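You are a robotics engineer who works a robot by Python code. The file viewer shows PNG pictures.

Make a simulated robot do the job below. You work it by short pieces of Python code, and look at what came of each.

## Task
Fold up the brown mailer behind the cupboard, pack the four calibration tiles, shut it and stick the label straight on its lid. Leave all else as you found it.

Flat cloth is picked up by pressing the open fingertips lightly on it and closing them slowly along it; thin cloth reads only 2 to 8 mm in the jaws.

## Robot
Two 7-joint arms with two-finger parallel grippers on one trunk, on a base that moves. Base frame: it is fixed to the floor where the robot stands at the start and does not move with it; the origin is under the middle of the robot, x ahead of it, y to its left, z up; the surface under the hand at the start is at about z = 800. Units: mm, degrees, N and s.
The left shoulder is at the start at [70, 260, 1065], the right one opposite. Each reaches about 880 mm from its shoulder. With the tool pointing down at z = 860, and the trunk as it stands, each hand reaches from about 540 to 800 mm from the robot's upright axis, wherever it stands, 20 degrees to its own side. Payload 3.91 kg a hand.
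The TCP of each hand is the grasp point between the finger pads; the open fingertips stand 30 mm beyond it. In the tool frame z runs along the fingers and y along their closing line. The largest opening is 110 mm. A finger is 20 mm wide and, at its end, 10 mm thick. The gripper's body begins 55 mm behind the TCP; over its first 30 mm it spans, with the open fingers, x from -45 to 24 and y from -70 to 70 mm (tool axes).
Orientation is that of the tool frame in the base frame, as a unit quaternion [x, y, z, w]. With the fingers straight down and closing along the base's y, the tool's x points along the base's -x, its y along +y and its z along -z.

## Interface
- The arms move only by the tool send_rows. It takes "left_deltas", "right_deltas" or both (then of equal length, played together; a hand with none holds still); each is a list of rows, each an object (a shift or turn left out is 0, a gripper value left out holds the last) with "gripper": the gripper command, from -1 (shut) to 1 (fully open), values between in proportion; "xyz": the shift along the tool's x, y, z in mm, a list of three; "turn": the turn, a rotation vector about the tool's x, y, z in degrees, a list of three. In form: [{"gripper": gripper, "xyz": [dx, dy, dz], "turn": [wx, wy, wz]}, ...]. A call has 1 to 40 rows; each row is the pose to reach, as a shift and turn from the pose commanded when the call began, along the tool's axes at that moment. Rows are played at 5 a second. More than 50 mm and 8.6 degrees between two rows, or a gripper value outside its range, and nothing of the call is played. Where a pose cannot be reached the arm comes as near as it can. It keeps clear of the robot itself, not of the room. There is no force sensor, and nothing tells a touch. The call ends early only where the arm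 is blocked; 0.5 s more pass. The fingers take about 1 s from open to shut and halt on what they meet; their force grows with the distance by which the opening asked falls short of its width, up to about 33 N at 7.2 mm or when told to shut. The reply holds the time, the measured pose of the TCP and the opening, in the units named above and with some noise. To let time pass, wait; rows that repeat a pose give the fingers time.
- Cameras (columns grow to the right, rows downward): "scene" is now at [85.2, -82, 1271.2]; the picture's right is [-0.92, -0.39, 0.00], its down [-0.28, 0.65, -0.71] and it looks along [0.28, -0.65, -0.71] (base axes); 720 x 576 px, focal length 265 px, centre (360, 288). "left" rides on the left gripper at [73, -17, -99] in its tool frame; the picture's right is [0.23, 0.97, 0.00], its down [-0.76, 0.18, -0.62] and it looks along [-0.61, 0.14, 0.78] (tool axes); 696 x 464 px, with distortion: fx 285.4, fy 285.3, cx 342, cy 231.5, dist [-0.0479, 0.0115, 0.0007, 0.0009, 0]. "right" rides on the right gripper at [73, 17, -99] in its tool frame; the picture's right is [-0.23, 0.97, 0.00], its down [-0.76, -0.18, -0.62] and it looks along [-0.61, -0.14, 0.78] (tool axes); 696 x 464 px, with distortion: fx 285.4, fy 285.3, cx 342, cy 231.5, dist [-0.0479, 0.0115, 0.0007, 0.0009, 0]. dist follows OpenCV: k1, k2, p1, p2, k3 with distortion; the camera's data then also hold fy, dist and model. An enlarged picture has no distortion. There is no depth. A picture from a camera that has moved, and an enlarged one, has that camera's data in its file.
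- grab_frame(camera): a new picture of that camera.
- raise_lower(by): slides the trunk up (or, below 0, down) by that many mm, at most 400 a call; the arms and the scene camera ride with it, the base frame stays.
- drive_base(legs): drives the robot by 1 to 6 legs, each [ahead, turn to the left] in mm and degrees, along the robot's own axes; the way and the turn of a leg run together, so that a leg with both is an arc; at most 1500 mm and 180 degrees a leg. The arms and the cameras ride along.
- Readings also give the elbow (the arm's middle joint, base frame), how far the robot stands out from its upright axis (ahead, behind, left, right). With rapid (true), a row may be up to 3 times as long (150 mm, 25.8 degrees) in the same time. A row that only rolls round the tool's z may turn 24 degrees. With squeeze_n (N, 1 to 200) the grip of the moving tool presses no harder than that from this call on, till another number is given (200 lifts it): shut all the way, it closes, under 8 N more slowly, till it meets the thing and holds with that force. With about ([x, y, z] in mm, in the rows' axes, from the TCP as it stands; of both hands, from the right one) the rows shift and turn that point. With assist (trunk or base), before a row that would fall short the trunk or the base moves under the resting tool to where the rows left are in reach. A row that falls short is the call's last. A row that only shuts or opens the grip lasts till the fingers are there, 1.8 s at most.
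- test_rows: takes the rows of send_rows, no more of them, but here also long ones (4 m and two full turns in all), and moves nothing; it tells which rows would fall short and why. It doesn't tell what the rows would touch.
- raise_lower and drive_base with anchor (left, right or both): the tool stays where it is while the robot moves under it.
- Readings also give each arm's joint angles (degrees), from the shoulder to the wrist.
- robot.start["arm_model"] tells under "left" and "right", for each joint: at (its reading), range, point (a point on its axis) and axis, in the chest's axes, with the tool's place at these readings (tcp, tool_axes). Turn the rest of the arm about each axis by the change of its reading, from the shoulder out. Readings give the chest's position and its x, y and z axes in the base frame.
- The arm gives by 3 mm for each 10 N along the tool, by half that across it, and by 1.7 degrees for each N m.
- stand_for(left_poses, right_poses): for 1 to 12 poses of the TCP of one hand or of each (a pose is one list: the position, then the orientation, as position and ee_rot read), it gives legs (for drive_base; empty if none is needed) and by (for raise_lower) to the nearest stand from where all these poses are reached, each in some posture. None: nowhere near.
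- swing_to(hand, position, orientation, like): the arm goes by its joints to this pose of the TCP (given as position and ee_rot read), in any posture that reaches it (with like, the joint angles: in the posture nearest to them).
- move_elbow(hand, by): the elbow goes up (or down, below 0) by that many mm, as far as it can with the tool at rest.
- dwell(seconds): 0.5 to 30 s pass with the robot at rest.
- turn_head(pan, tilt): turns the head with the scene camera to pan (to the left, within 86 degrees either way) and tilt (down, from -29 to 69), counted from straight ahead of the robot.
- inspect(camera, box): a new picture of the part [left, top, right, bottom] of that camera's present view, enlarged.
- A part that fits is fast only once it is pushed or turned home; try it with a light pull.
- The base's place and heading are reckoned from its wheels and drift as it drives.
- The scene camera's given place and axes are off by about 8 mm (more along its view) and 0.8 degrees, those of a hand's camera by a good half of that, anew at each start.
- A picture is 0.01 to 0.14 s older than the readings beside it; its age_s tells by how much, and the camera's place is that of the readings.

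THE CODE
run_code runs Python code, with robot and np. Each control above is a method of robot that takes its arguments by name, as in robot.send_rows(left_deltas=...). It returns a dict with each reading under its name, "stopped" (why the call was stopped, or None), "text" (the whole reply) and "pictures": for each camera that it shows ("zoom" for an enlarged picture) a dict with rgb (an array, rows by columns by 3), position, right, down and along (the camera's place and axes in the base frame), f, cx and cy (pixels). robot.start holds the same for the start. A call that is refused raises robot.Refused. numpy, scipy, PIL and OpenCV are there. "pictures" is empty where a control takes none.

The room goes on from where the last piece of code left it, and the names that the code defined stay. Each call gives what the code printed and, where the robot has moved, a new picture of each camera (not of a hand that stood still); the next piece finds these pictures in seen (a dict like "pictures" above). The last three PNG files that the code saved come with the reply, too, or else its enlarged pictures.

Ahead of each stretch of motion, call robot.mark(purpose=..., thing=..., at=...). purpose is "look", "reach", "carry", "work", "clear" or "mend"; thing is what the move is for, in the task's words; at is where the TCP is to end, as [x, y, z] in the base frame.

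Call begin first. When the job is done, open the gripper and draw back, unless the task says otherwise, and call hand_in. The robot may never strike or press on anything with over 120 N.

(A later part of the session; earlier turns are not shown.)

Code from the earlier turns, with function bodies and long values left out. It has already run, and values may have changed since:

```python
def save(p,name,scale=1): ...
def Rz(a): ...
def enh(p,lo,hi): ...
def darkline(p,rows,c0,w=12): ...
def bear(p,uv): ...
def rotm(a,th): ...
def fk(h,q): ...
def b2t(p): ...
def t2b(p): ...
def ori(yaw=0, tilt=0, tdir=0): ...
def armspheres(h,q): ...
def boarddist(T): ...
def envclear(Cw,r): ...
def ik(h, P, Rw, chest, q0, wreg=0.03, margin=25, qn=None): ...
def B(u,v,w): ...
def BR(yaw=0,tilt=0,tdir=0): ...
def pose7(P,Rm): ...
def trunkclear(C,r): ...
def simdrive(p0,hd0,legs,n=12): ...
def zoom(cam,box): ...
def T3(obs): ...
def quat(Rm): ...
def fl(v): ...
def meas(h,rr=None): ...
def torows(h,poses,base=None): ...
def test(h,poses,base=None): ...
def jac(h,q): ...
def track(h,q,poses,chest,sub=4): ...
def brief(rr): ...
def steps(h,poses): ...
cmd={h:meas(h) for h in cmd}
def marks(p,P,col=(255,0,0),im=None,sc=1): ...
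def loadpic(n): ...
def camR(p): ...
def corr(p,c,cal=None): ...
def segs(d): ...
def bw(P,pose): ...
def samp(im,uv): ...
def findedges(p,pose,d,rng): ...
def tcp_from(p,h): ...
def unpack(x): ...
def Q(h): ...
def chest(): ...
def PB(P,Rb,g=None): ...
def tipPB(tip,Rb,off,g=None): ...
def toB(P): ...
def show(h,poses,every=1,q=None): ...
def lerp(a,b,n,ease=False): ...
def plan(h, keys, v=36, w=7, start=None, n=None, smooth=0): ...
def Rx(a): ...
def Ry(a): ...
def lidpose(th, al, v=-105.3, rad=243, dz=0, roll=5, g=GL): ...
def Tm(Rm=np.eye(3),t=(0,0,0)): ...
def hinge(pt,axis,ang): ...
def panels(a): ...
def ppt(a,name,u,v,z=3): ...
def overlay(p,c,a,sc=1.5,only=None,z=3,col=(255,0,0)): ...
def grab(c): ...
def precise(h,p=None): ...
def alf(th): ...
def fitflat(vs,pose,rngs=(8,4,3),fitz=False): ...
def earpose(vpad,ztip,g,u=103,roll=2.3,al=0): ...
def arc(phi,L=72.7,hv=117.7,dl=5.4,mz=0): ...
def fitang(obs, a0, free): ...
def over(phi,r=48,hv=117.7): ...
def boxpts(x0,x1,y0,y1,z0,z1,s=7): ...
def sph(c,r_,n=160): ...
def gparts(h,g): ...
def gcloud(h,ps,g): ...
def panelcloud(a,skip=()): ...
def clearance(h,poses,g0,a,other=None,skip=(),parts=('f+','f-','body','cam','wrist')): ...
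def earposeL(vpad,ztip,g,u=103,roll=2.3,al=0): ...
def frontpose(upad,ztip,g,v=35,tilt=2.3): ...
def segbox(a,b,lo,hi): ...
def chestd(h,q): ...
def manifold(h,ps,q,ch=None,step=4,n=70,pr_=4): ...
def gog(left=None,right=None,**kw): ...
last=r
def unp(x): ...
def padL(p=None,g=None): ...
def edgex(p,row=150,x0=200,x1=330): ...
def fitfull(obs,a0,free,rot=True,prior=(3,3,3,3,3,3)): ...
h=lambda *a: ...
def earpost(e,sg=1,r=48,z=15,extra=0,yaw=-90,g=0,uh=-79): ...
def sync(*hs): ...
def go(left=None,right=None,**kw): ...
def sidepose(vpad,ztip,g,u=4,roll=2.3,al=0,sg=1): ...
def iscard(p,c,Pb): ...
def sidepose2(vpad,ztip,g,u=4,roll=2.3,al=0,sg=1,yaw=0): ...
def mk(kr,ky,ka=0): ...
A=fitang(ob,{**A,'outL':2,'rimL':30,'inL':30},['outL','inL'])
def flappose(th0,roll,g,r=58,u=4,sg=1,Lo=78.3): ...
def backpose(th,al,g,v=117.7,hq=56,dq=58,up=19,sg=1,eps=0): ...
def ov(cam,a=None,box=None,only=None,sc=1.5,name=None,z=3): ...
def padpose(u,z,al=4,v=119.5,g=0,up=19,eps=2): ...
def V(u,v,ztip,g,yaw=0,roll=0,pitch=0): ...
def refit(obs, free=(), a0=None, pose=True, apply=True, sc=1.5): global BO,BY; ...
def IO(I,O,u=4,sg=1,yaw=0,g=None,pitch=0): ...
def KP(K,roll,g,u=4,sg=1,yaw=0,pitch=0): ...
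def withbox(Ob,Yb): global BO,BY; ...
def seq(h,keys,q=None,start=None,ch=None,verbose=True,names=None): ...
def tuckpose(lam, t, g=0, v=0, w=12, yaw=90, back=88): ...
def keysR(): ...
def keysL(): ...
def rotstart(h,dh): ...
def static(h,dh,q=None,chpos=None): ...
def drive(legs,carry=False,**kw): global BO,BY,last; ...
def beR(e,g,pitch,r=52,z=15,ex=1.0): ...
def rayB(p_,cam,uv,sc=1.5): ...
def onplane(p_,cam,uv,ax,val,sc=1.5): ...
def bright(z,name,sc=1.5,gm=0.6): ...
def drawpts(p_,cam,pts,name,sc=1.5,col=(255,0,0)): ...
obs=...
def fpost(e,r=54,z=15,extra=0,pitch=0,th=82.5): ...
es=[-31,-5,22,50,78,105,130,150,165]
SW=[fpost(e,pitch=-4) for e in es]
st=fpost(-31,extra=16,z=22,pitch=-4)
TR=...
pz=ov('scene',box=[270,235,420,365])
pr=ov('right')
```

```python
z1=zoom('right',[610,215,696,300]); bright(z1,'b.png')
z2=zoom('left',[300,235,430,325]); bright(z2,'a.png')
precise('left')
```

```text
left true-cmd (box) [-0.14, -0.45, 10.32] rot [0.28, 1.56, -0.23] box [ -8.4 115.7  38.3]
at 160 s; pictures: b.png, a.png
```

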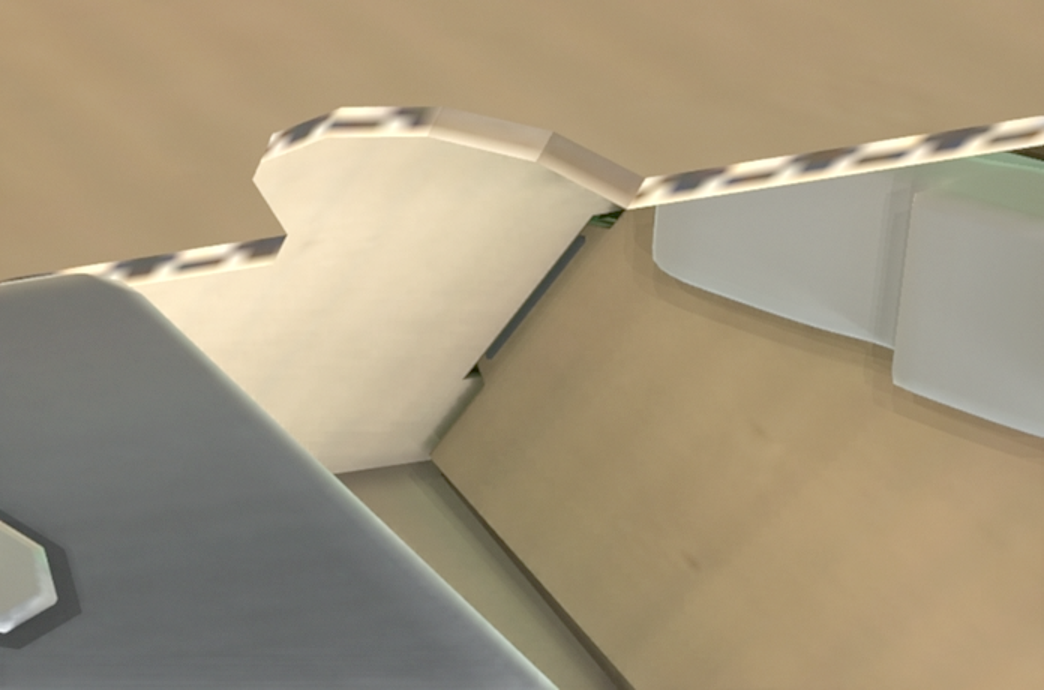

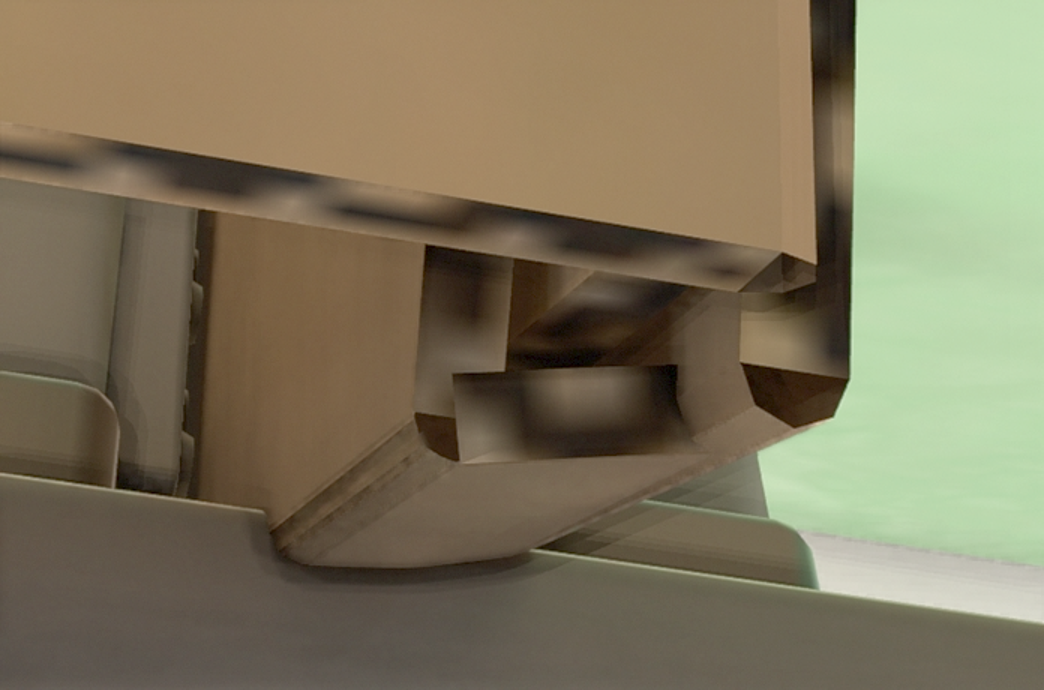

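```python
es=[-31,-5,22,50,78,105,130,150,165]
rs=[54,54,54,54,52,50,48,46,46]
SW=[fpost(-31,extra=14,z=26,pitch=-4,th=84)]+[fpost(e,r=r_,pitch=-4,th=84) for e,r_ in zip(es,rs)]
Pl_,Rl_=cmd['left']
robot.mark(purpose='work',thing='right front ear of the brown mailer',at=fl(SW[-1][0]))
gog(right=SW,left=[(Pl_+np.array([0,0,-4.]),Rl_,0)])
print(last['text'][-120:])
A.update(efR=165)
pz=ov('scene',box=[270,235,420,365]); pr=ov('right')
z2=zoom('left',[300,235,430,325]); bright(z2,'a.png')
```

```text
left: P[ 488.9 -370.3  838.2] box[ -8.7 117.9  38.2] err[-0.5  1.8 14.2] rot[ 0.3  1.8 -0.3] open 9.5 q[49, 13, -97, 76, -44, -60, 146] elbowT[ 451.  -33. 1171.]
right: P[ 412.4 -555.1  845.4] box[-55.1 -76.6  45.4] err[0.1 0.2 0.5] rot[ 0.1 -0.5 -0. ] open 0.1 q[14, -5, -21, 74, 1, -86, 8] elbowT[ 198. -524. 1067.]
t 162.9 chest [-11.5, -279.7, 1422.7] base [-5.9, -277.1, -21.7] stopped None
["left joints allow a turn about the tool's z of: [360.0, -160.0]", "right joints allow a turn about the tool's z of: [50.0, -330.0]"]

chest axes: [[0.9291, -0.3698, 0.0038], [0.3698, 0.9291, 0.0002], [-0.0036, 0.0012, 1.0]]
head pan, tilt: [-12.0, 60.1]
at 163 s; pictures: scene, right, ov_scene.png, ov_right.png, a.png
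```

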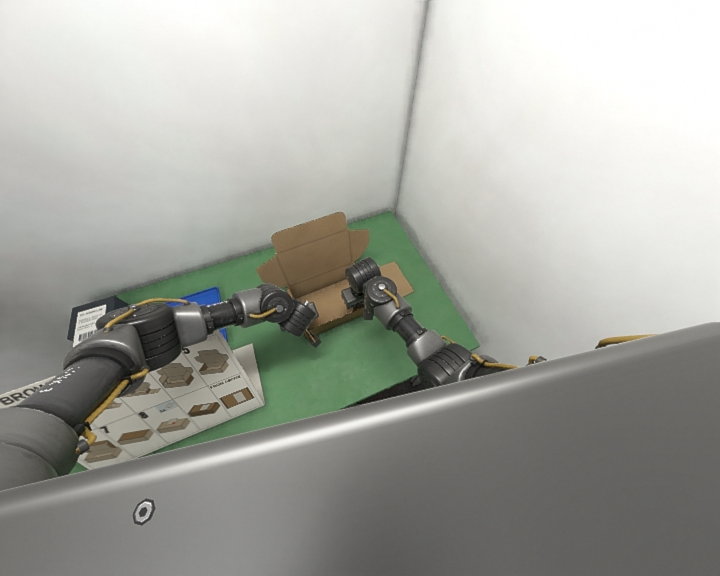

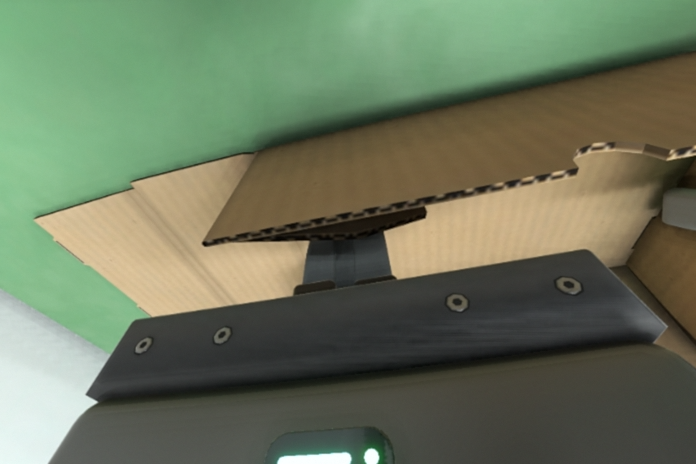

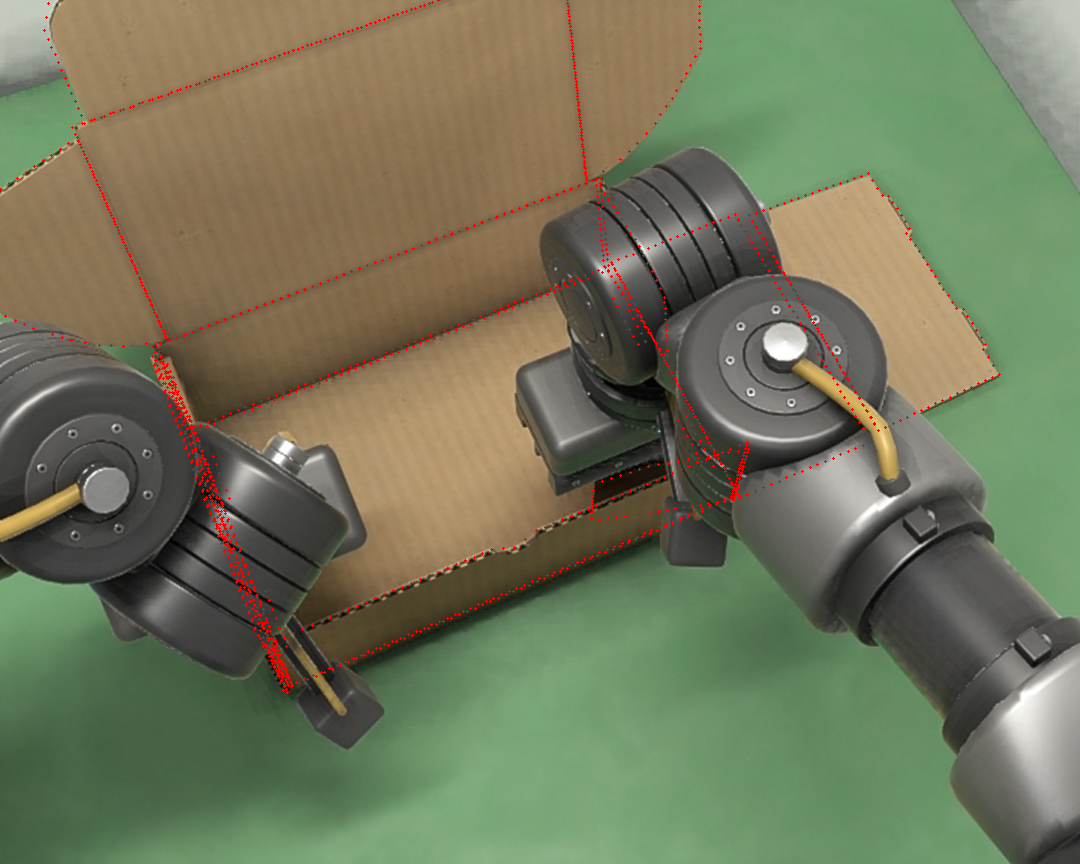

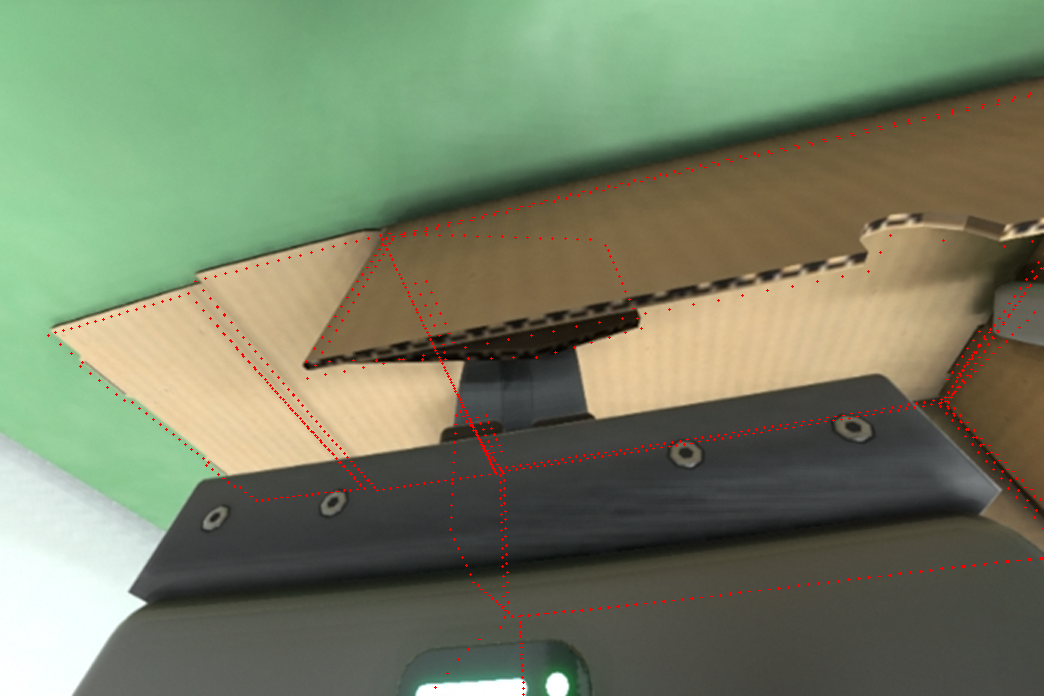

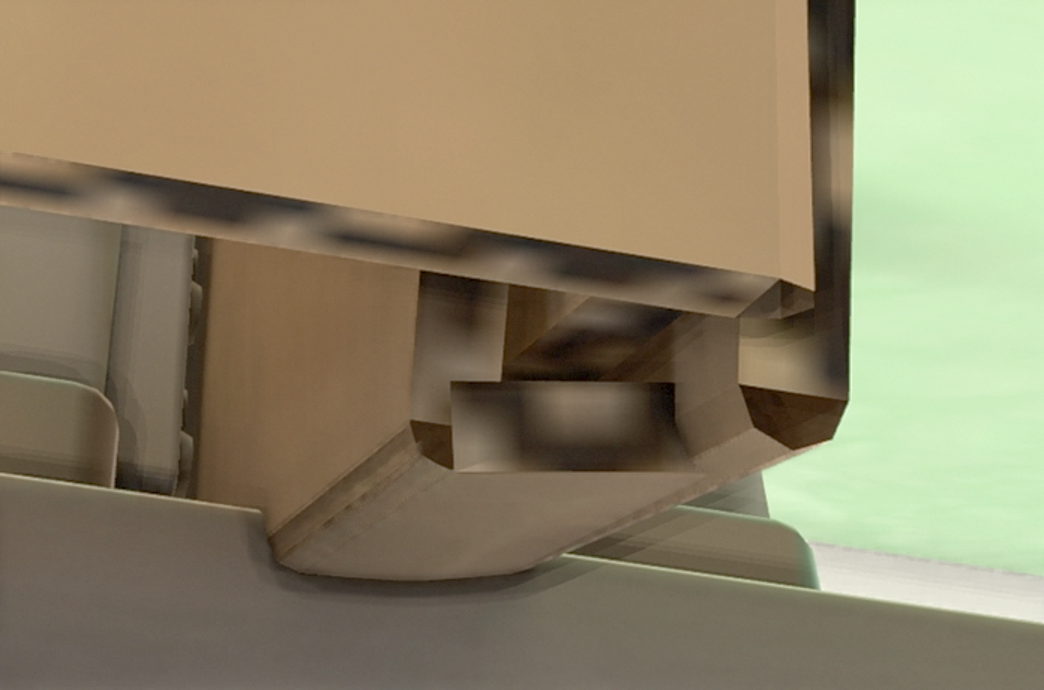

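```python
z1=zoom('right',[610,190,696,285]); bright(z1,'b.png')
refit([('right',pr,'outR',-78,-196.3,3,(197,275)),('right',pr,'inR',-71.3,-276.4,3,(52,328)),('right',pr,'front',-151.8,-118,1.4,(306,366)),('right',pr,'front',-151.8,-11,1.4,(866,258)),('right',pr,'efR',-134,-190.4,1.4,(638,320)),
 ('scene',pz,'inR',71.3,-276.4,3,(868,174)),('scene',pz,'inR',-71.3,-276.4,3,(999,376)),('scene',pz,'lid',302,110.5,1.4,(75,127))],('front','efR','back'),apply=False)
```

```text
shift u,v,yaw [ 0.9  0.3 -0.4] {'front': 82.7, 'efR': 167.4, 'back': 85.0} res [-0.3, 1.9, -3.2, 2.5, -0.4, 0.2, 2.1, 0.4, 1.8, 0.3, 0.4, 0.2, -0.5, -0.2, -0.8, 0.3]
at 163 s; pictures: b.png
```

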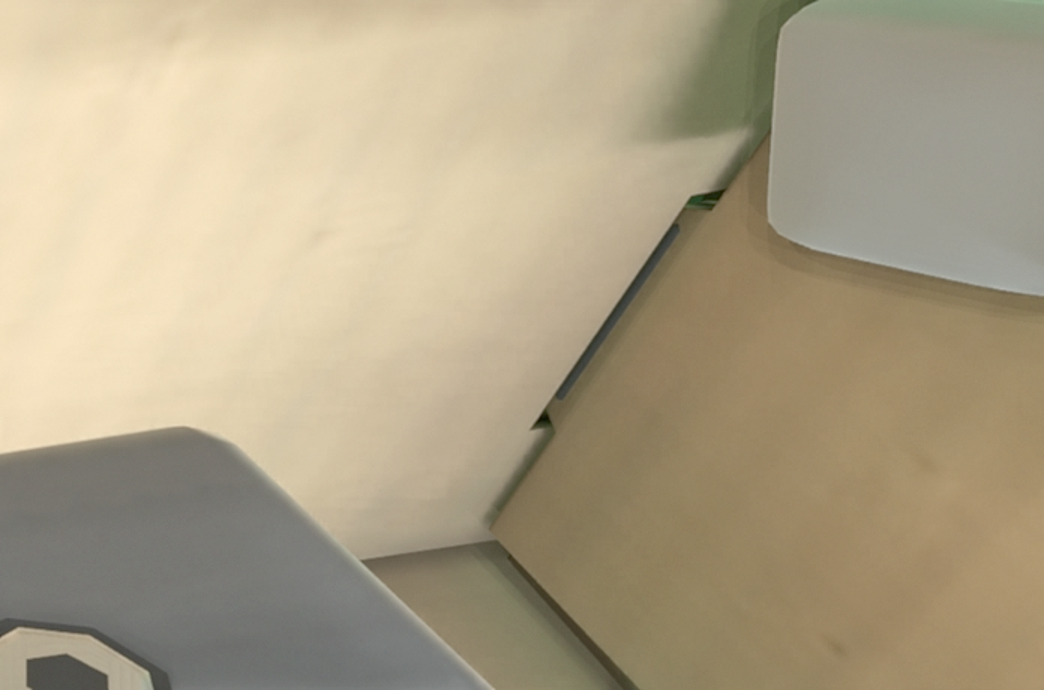

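```python
TR=[V(-44,-80,46,0,pitch=-5),V(-32,-94,84,14,pitch=-8),V(-26,-112,90,28,pitch=-8),V(-26,-120,84,30,pitch=-7)]
robot.mark(purpose='reach',thing='right front ear of the brown mailer',at=fl(V(-27,-119,30,0,pitch=-6)[0]))
gog(right=TR)
A.update(efR=87,front=83,back=85,rimL=81,inL=99)
pz=ov('scene',box=[270,235,420,365]); pr=ov('right')
```

```text
left: P[ 488.8 -370.3  837.9] box[ -8.8 117.9  37.9] err[-0.6  1.7 13.9] rot[ 0.4  1.9 -0.3] open 9.5 q[49, 13, -97, 76, -44, -59, 146] elbowT[ 451.  -33. 1171.]
right: P[ 430.1 -602.2  914.3] box[ -30.3 -120.4  114.3] err[-0.6 -0.4  0.5] rot[ 0.2 -0.3 -0. ] open 29.9 q[16, -4, -14, 84, -1, -94, 3] elbowT[ 211. -534. 1071.]
t 164.2 chest [-11.6, -279.7, 1422.7] base [-5.9, -277.1, -21.7] stopped None
["right joints allow a turn about the tool's z of: [240.0, -240.0]"]
at 164 s; pictures: scene, right, ov_scene.png, ov_right.png
```

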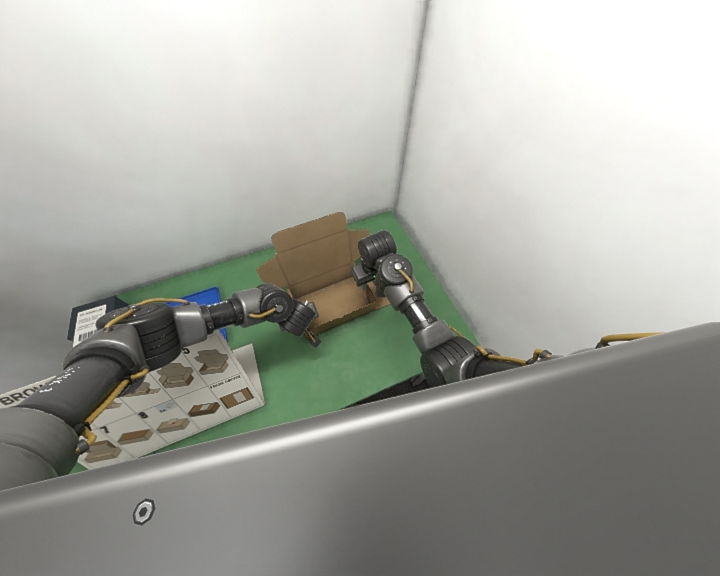

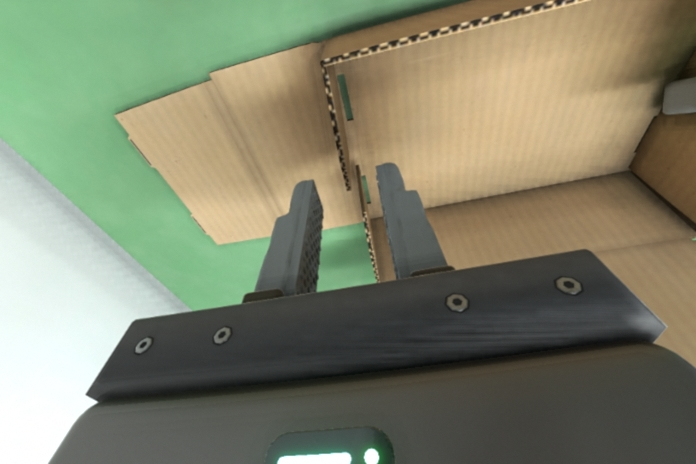

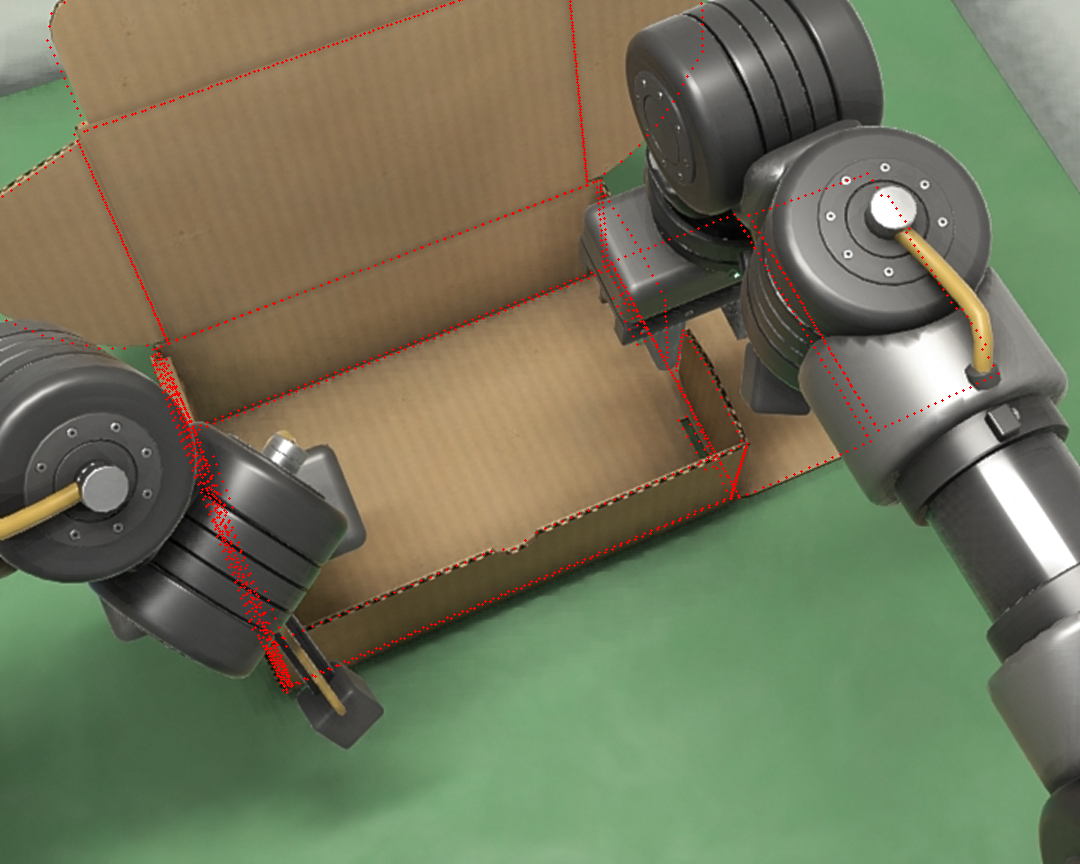

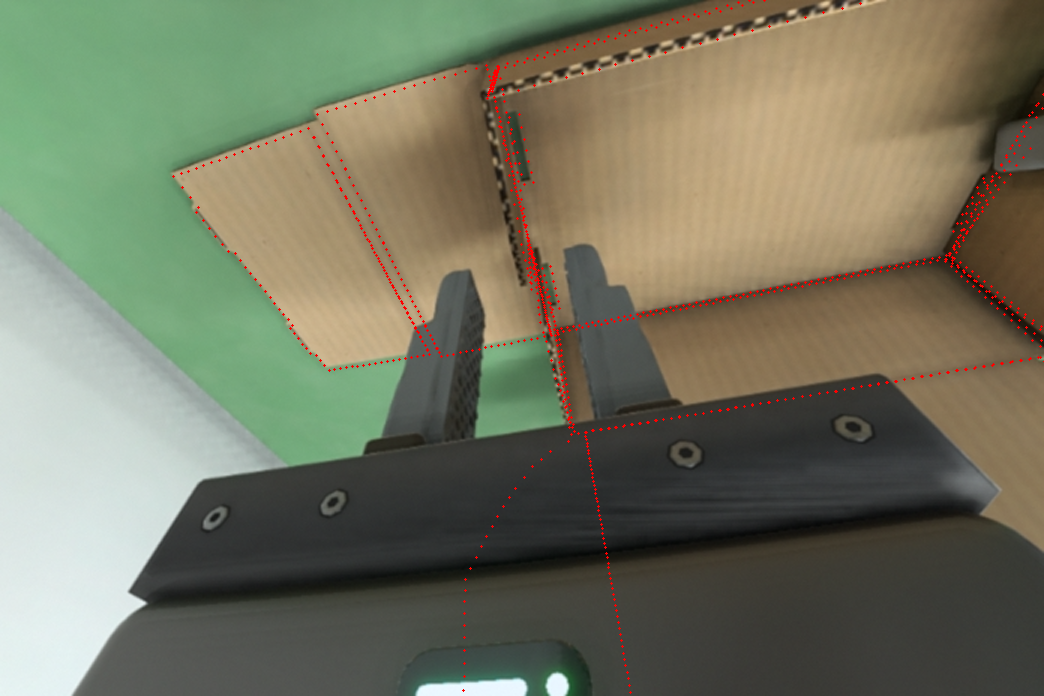

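```python
Lpress=cmd['left']
Lease=(Lpress[0]+np.array([0,0,11.]),Lpress[1],0)
Rp=[V(-26.5,-119.5,54,24,pitch=-6.5),V(-27,-118.5,30,14,pitch=-6),V(-27,-118.2,30,0,pitch=-6),V(-27,-118.2,30,0,pitch=-6),V(-25.5,-118.2,26.5,0,pitch=-3),V(-23.5,-118.2,22.5,0,pitch=0.8)]
robot.mark(purpose='work',thing='front wall of the brown mailer',at=fl(Rp[-1][0]))
gog(right=Rp,left=[Lease])
A.update(front=89,efR=90)
pz=ov('scene',box=[270,235,420,365]); pr=ov('right')
z2=zoom('left',[300,235,430,325]); bright(z2,'a.png')
```

```text
left: P[ 490.3 -371.2  839.6] box[ -7.2 117.2  39.6] err[1.1 1.1 4.6] rot[ 0.1  1.9 -0.4] open 9.7 q[49, 13, -97, 76, -44, -60, 146] elbowT[ 452.  -31. 1172.]
right: P[ 440.2 -601.3  855.5] box[ -20.4 -117.9   55.5] err[2.7 0.3 3. ] rot[ 0.1 -0.6 -0.5] open 2.0 q[22, -6, -14, 65, -1, -88, 4] elbowT[ 244. -529. 1085.]
t 166.3 chest [-9.5, -279.0, 1421.9] base [-5.9, -277.1, -21.7] stopped None
["left joints allow a turn about the tool's z of: [360.0, -170.0]", "right joints allow a turn about the tool's z of: [80.0, -320.0]"]
at 166 s; pictures: scene, right, ov_scene.png, ov_right.png, a.png
```

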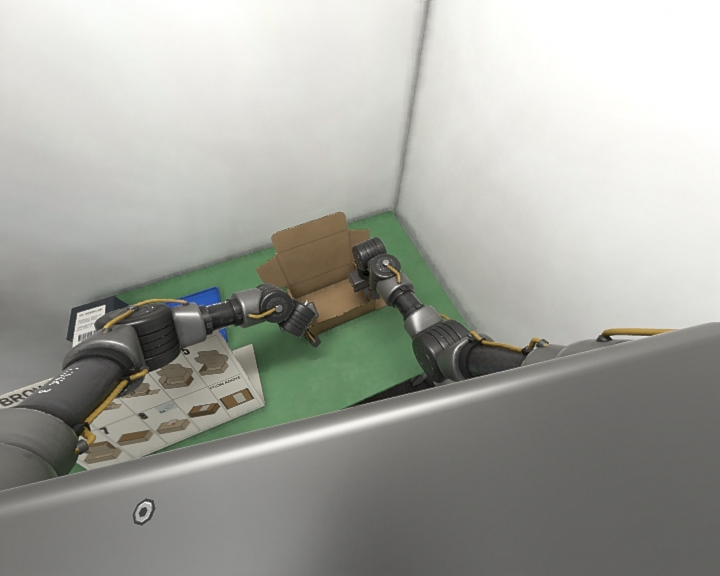

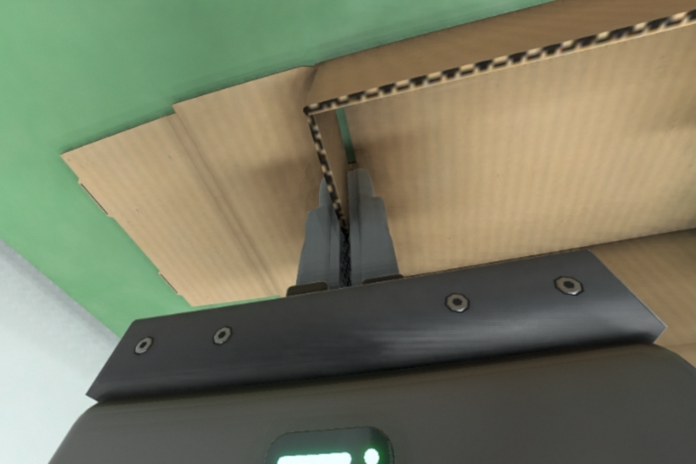

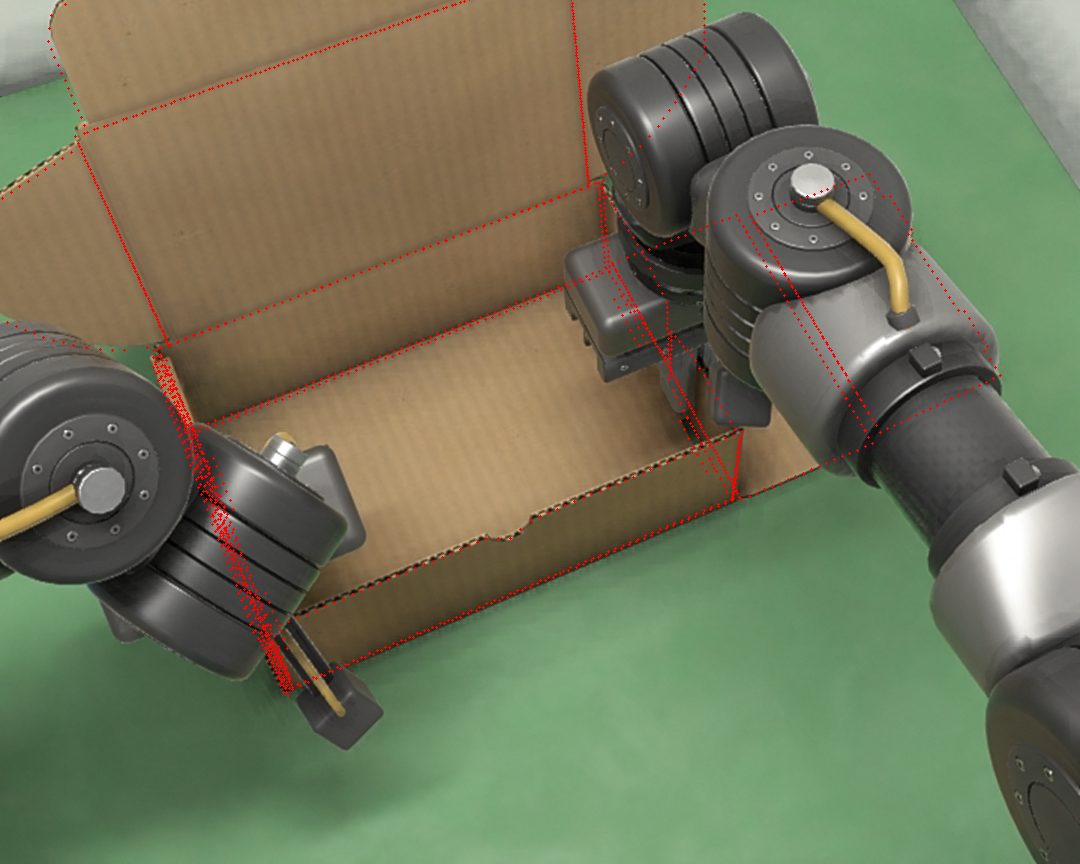

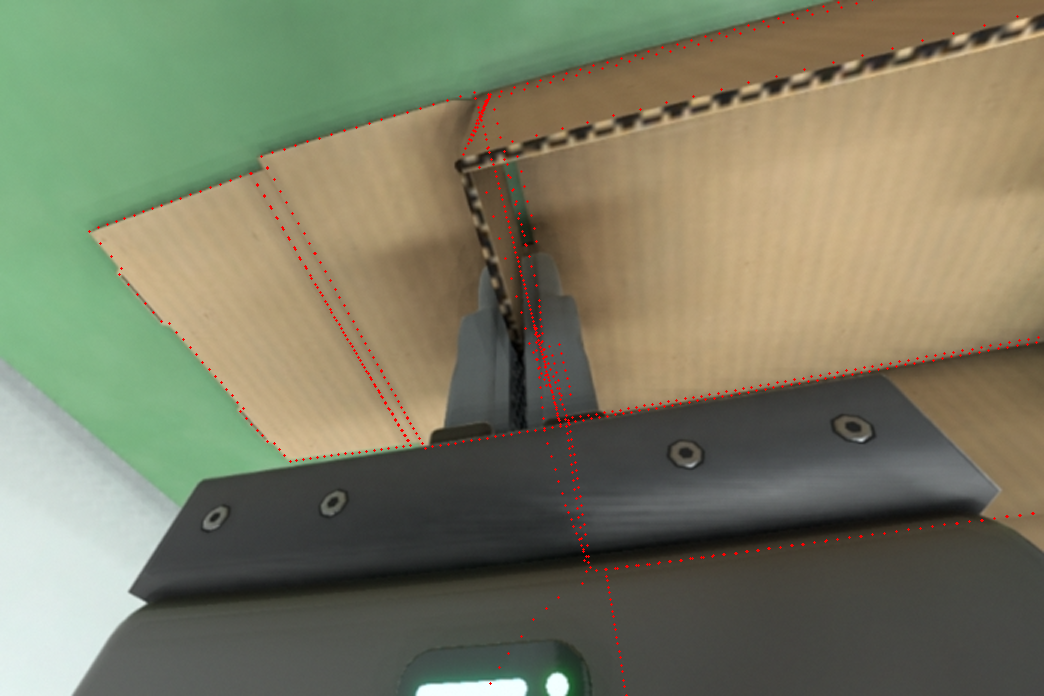

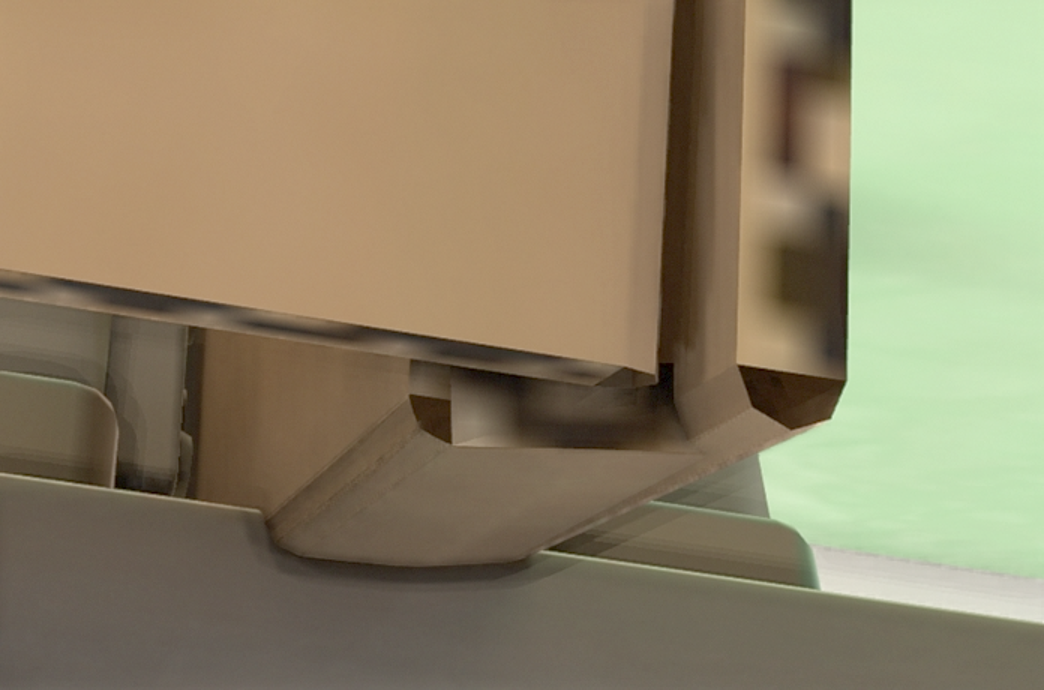

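```python
Rp=[V(-22,-118.5,25.5,14),V(0,-119,28,16,pitch=-2),V(22,-119,30,14,pitch=-4),V(22,-118.3,30,0,pitch=-4),V(22,-118.3,30,0,pitch=-4),V(20.5,-118.3,26,0,pitch=-6.5),V(19,-118.3,22.5,0,pitch=-8.8)]
robot.mark(purpose='work',thing='back wall of the brown mailer',at=fl(Rp[-1][0]))
gog(right=Rp)
A.update(back=88,efR=88,ebR=90)
pz=ov('scene',box=[250,200,420,360]); pr=ov('right')
z2=zoom('left',[300,235,430,325]); bright(z2,'a.png')
```

```text
left: P[ 490.4 -371.4  839.7] box[ -7.  117.1  39.7] err[1.2 0.9 4.7] rot[ 0.   1.9 -0.8] open 9.6 q[49, 13, -97, 77, -43, -60, 146] elbowT[ 448.  -29. 1175.]
right: P[ 476.6 -607.9  855.2] box[  16.6 -118.7   55.2] err[ 2.2 -0.4  3.1] rot[ 0.  -0.3 -0.3] open 2.0 q[24, -6, -15, 63, 0, -78, 4] elbowT[ 250. -532. 1092.]
t 168.6 chest [-9.8, -279.4, 1421.9] base [-5.9, -277.1, -21.7] stopped None
["right joints allow a turn about the tool's z of: [40.0, -320.0]"]
at 169 s; pictures: scene, right, ov_scene.png, ov_right.png, a.png
```

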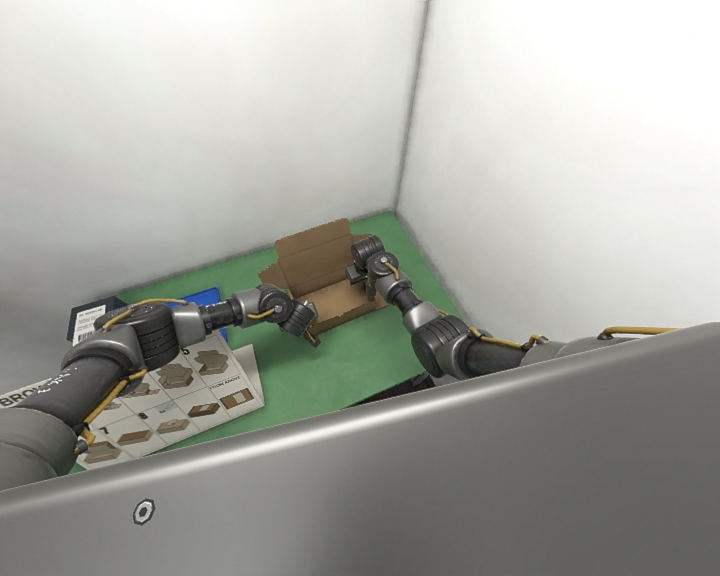

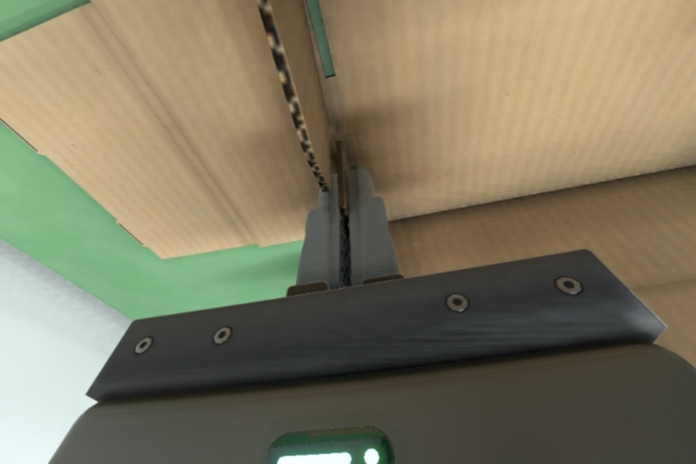

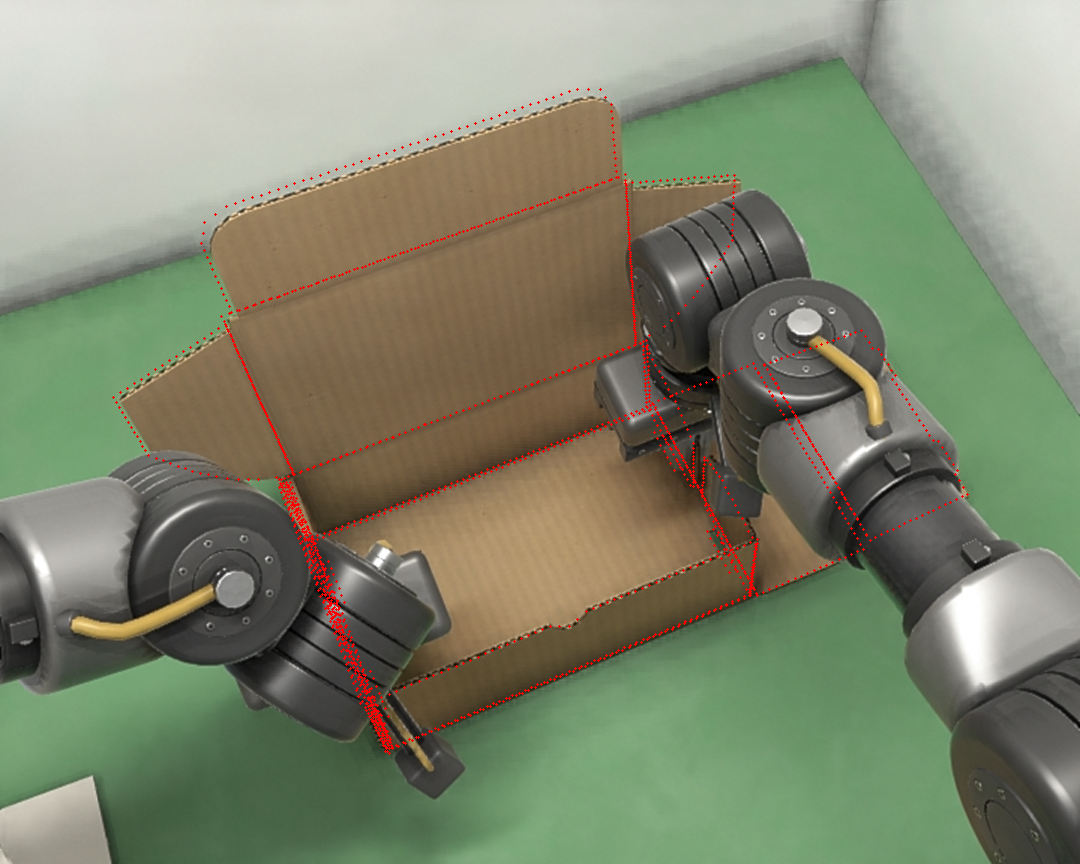

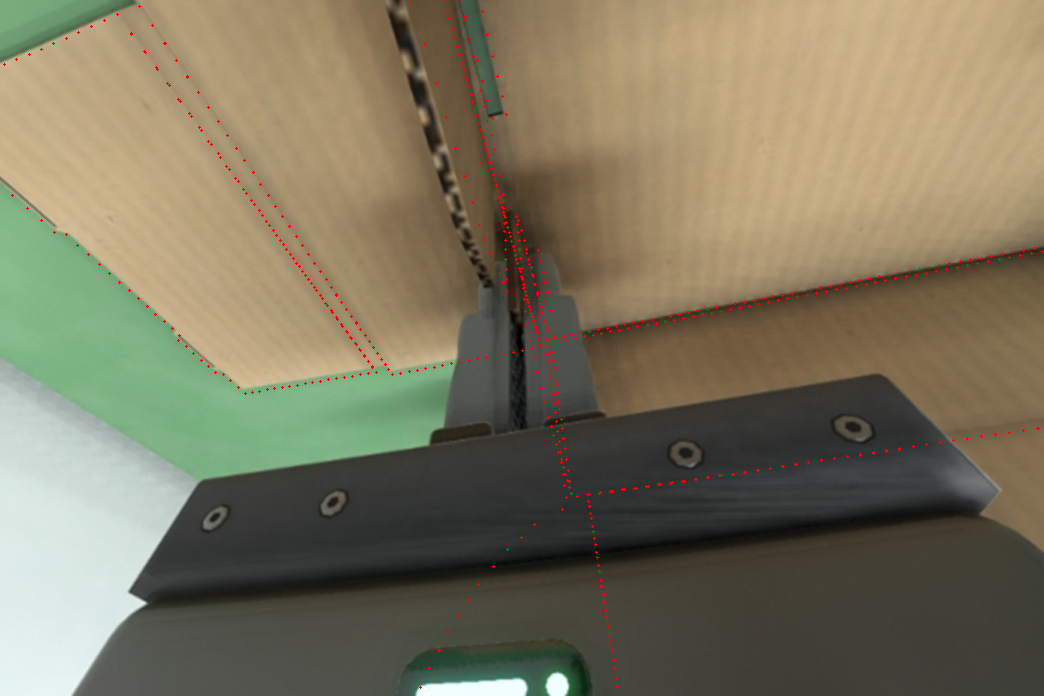

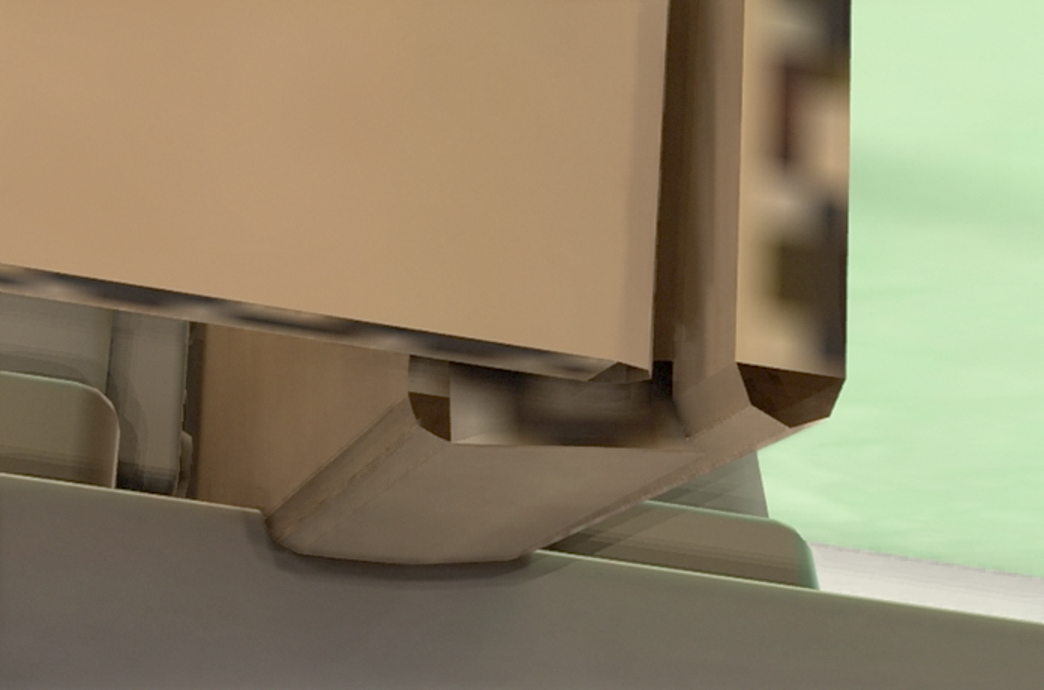

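```python
robot.mark(purpose='work',thing='press the top of the left side wall of the brown mailer down',at=fl(Lpress[0]+np.array([0,0,13.])))
gog(left=[(Lpress[0]+np.array([0,0,4.]),Lpress[1],0),(Lpress[0]+np.array([0,0,-1.]),Lpress[1],0)],right=[V(20,-118.3,24.5,0,pitch=-7.8)])
print(last['text'][:30],last['text'][-100:])
z2=zoom('left',[300,235,430,325]); bright(z2,'a.png')
pz=ov('scene',box=[250,200,420,360])
```

```text
left: P[ 491. -373.  839.] box[ -6.2 115.6  39. ] err[ 2.  -0.6 16. ] rot[ 0.2  1.8 -0.8] open 9.7 q[49, 13, -97, 76, -43, -59, 145] elbowT[ 450.  -28. 1172.]
right: P[ 476.4 -608.2  856.2] box[  16.4 -119.    56.2] err[ 0.5 -0.7  2. ] rot[ 0.  -0.6 -0.4] open 2.0 q[24, -6, -14, 62, 0, -78, 4] elbowT[ 256. -532. 1091.]
t 169.3 chest [-11.6, -279.8, 1422.6] base [-5.9, -277.1, -21.7] stopped None
["left joints allow a turn about the tool's z of: [360.0, -160.0]", "right joints allow a turn about the tool's z of: [40.0, -320.0]"]
t: 169.3
left_position: [491.0 2, -0.3696, 0.0036], [0.3696, 0.9292, 0.0004], [-0.0035, 0.0009, 1.0]]
head pan, tilt: [-12.0, 60.1]
at 169 s; pictures: scene, a.png, ov_scene.png
```

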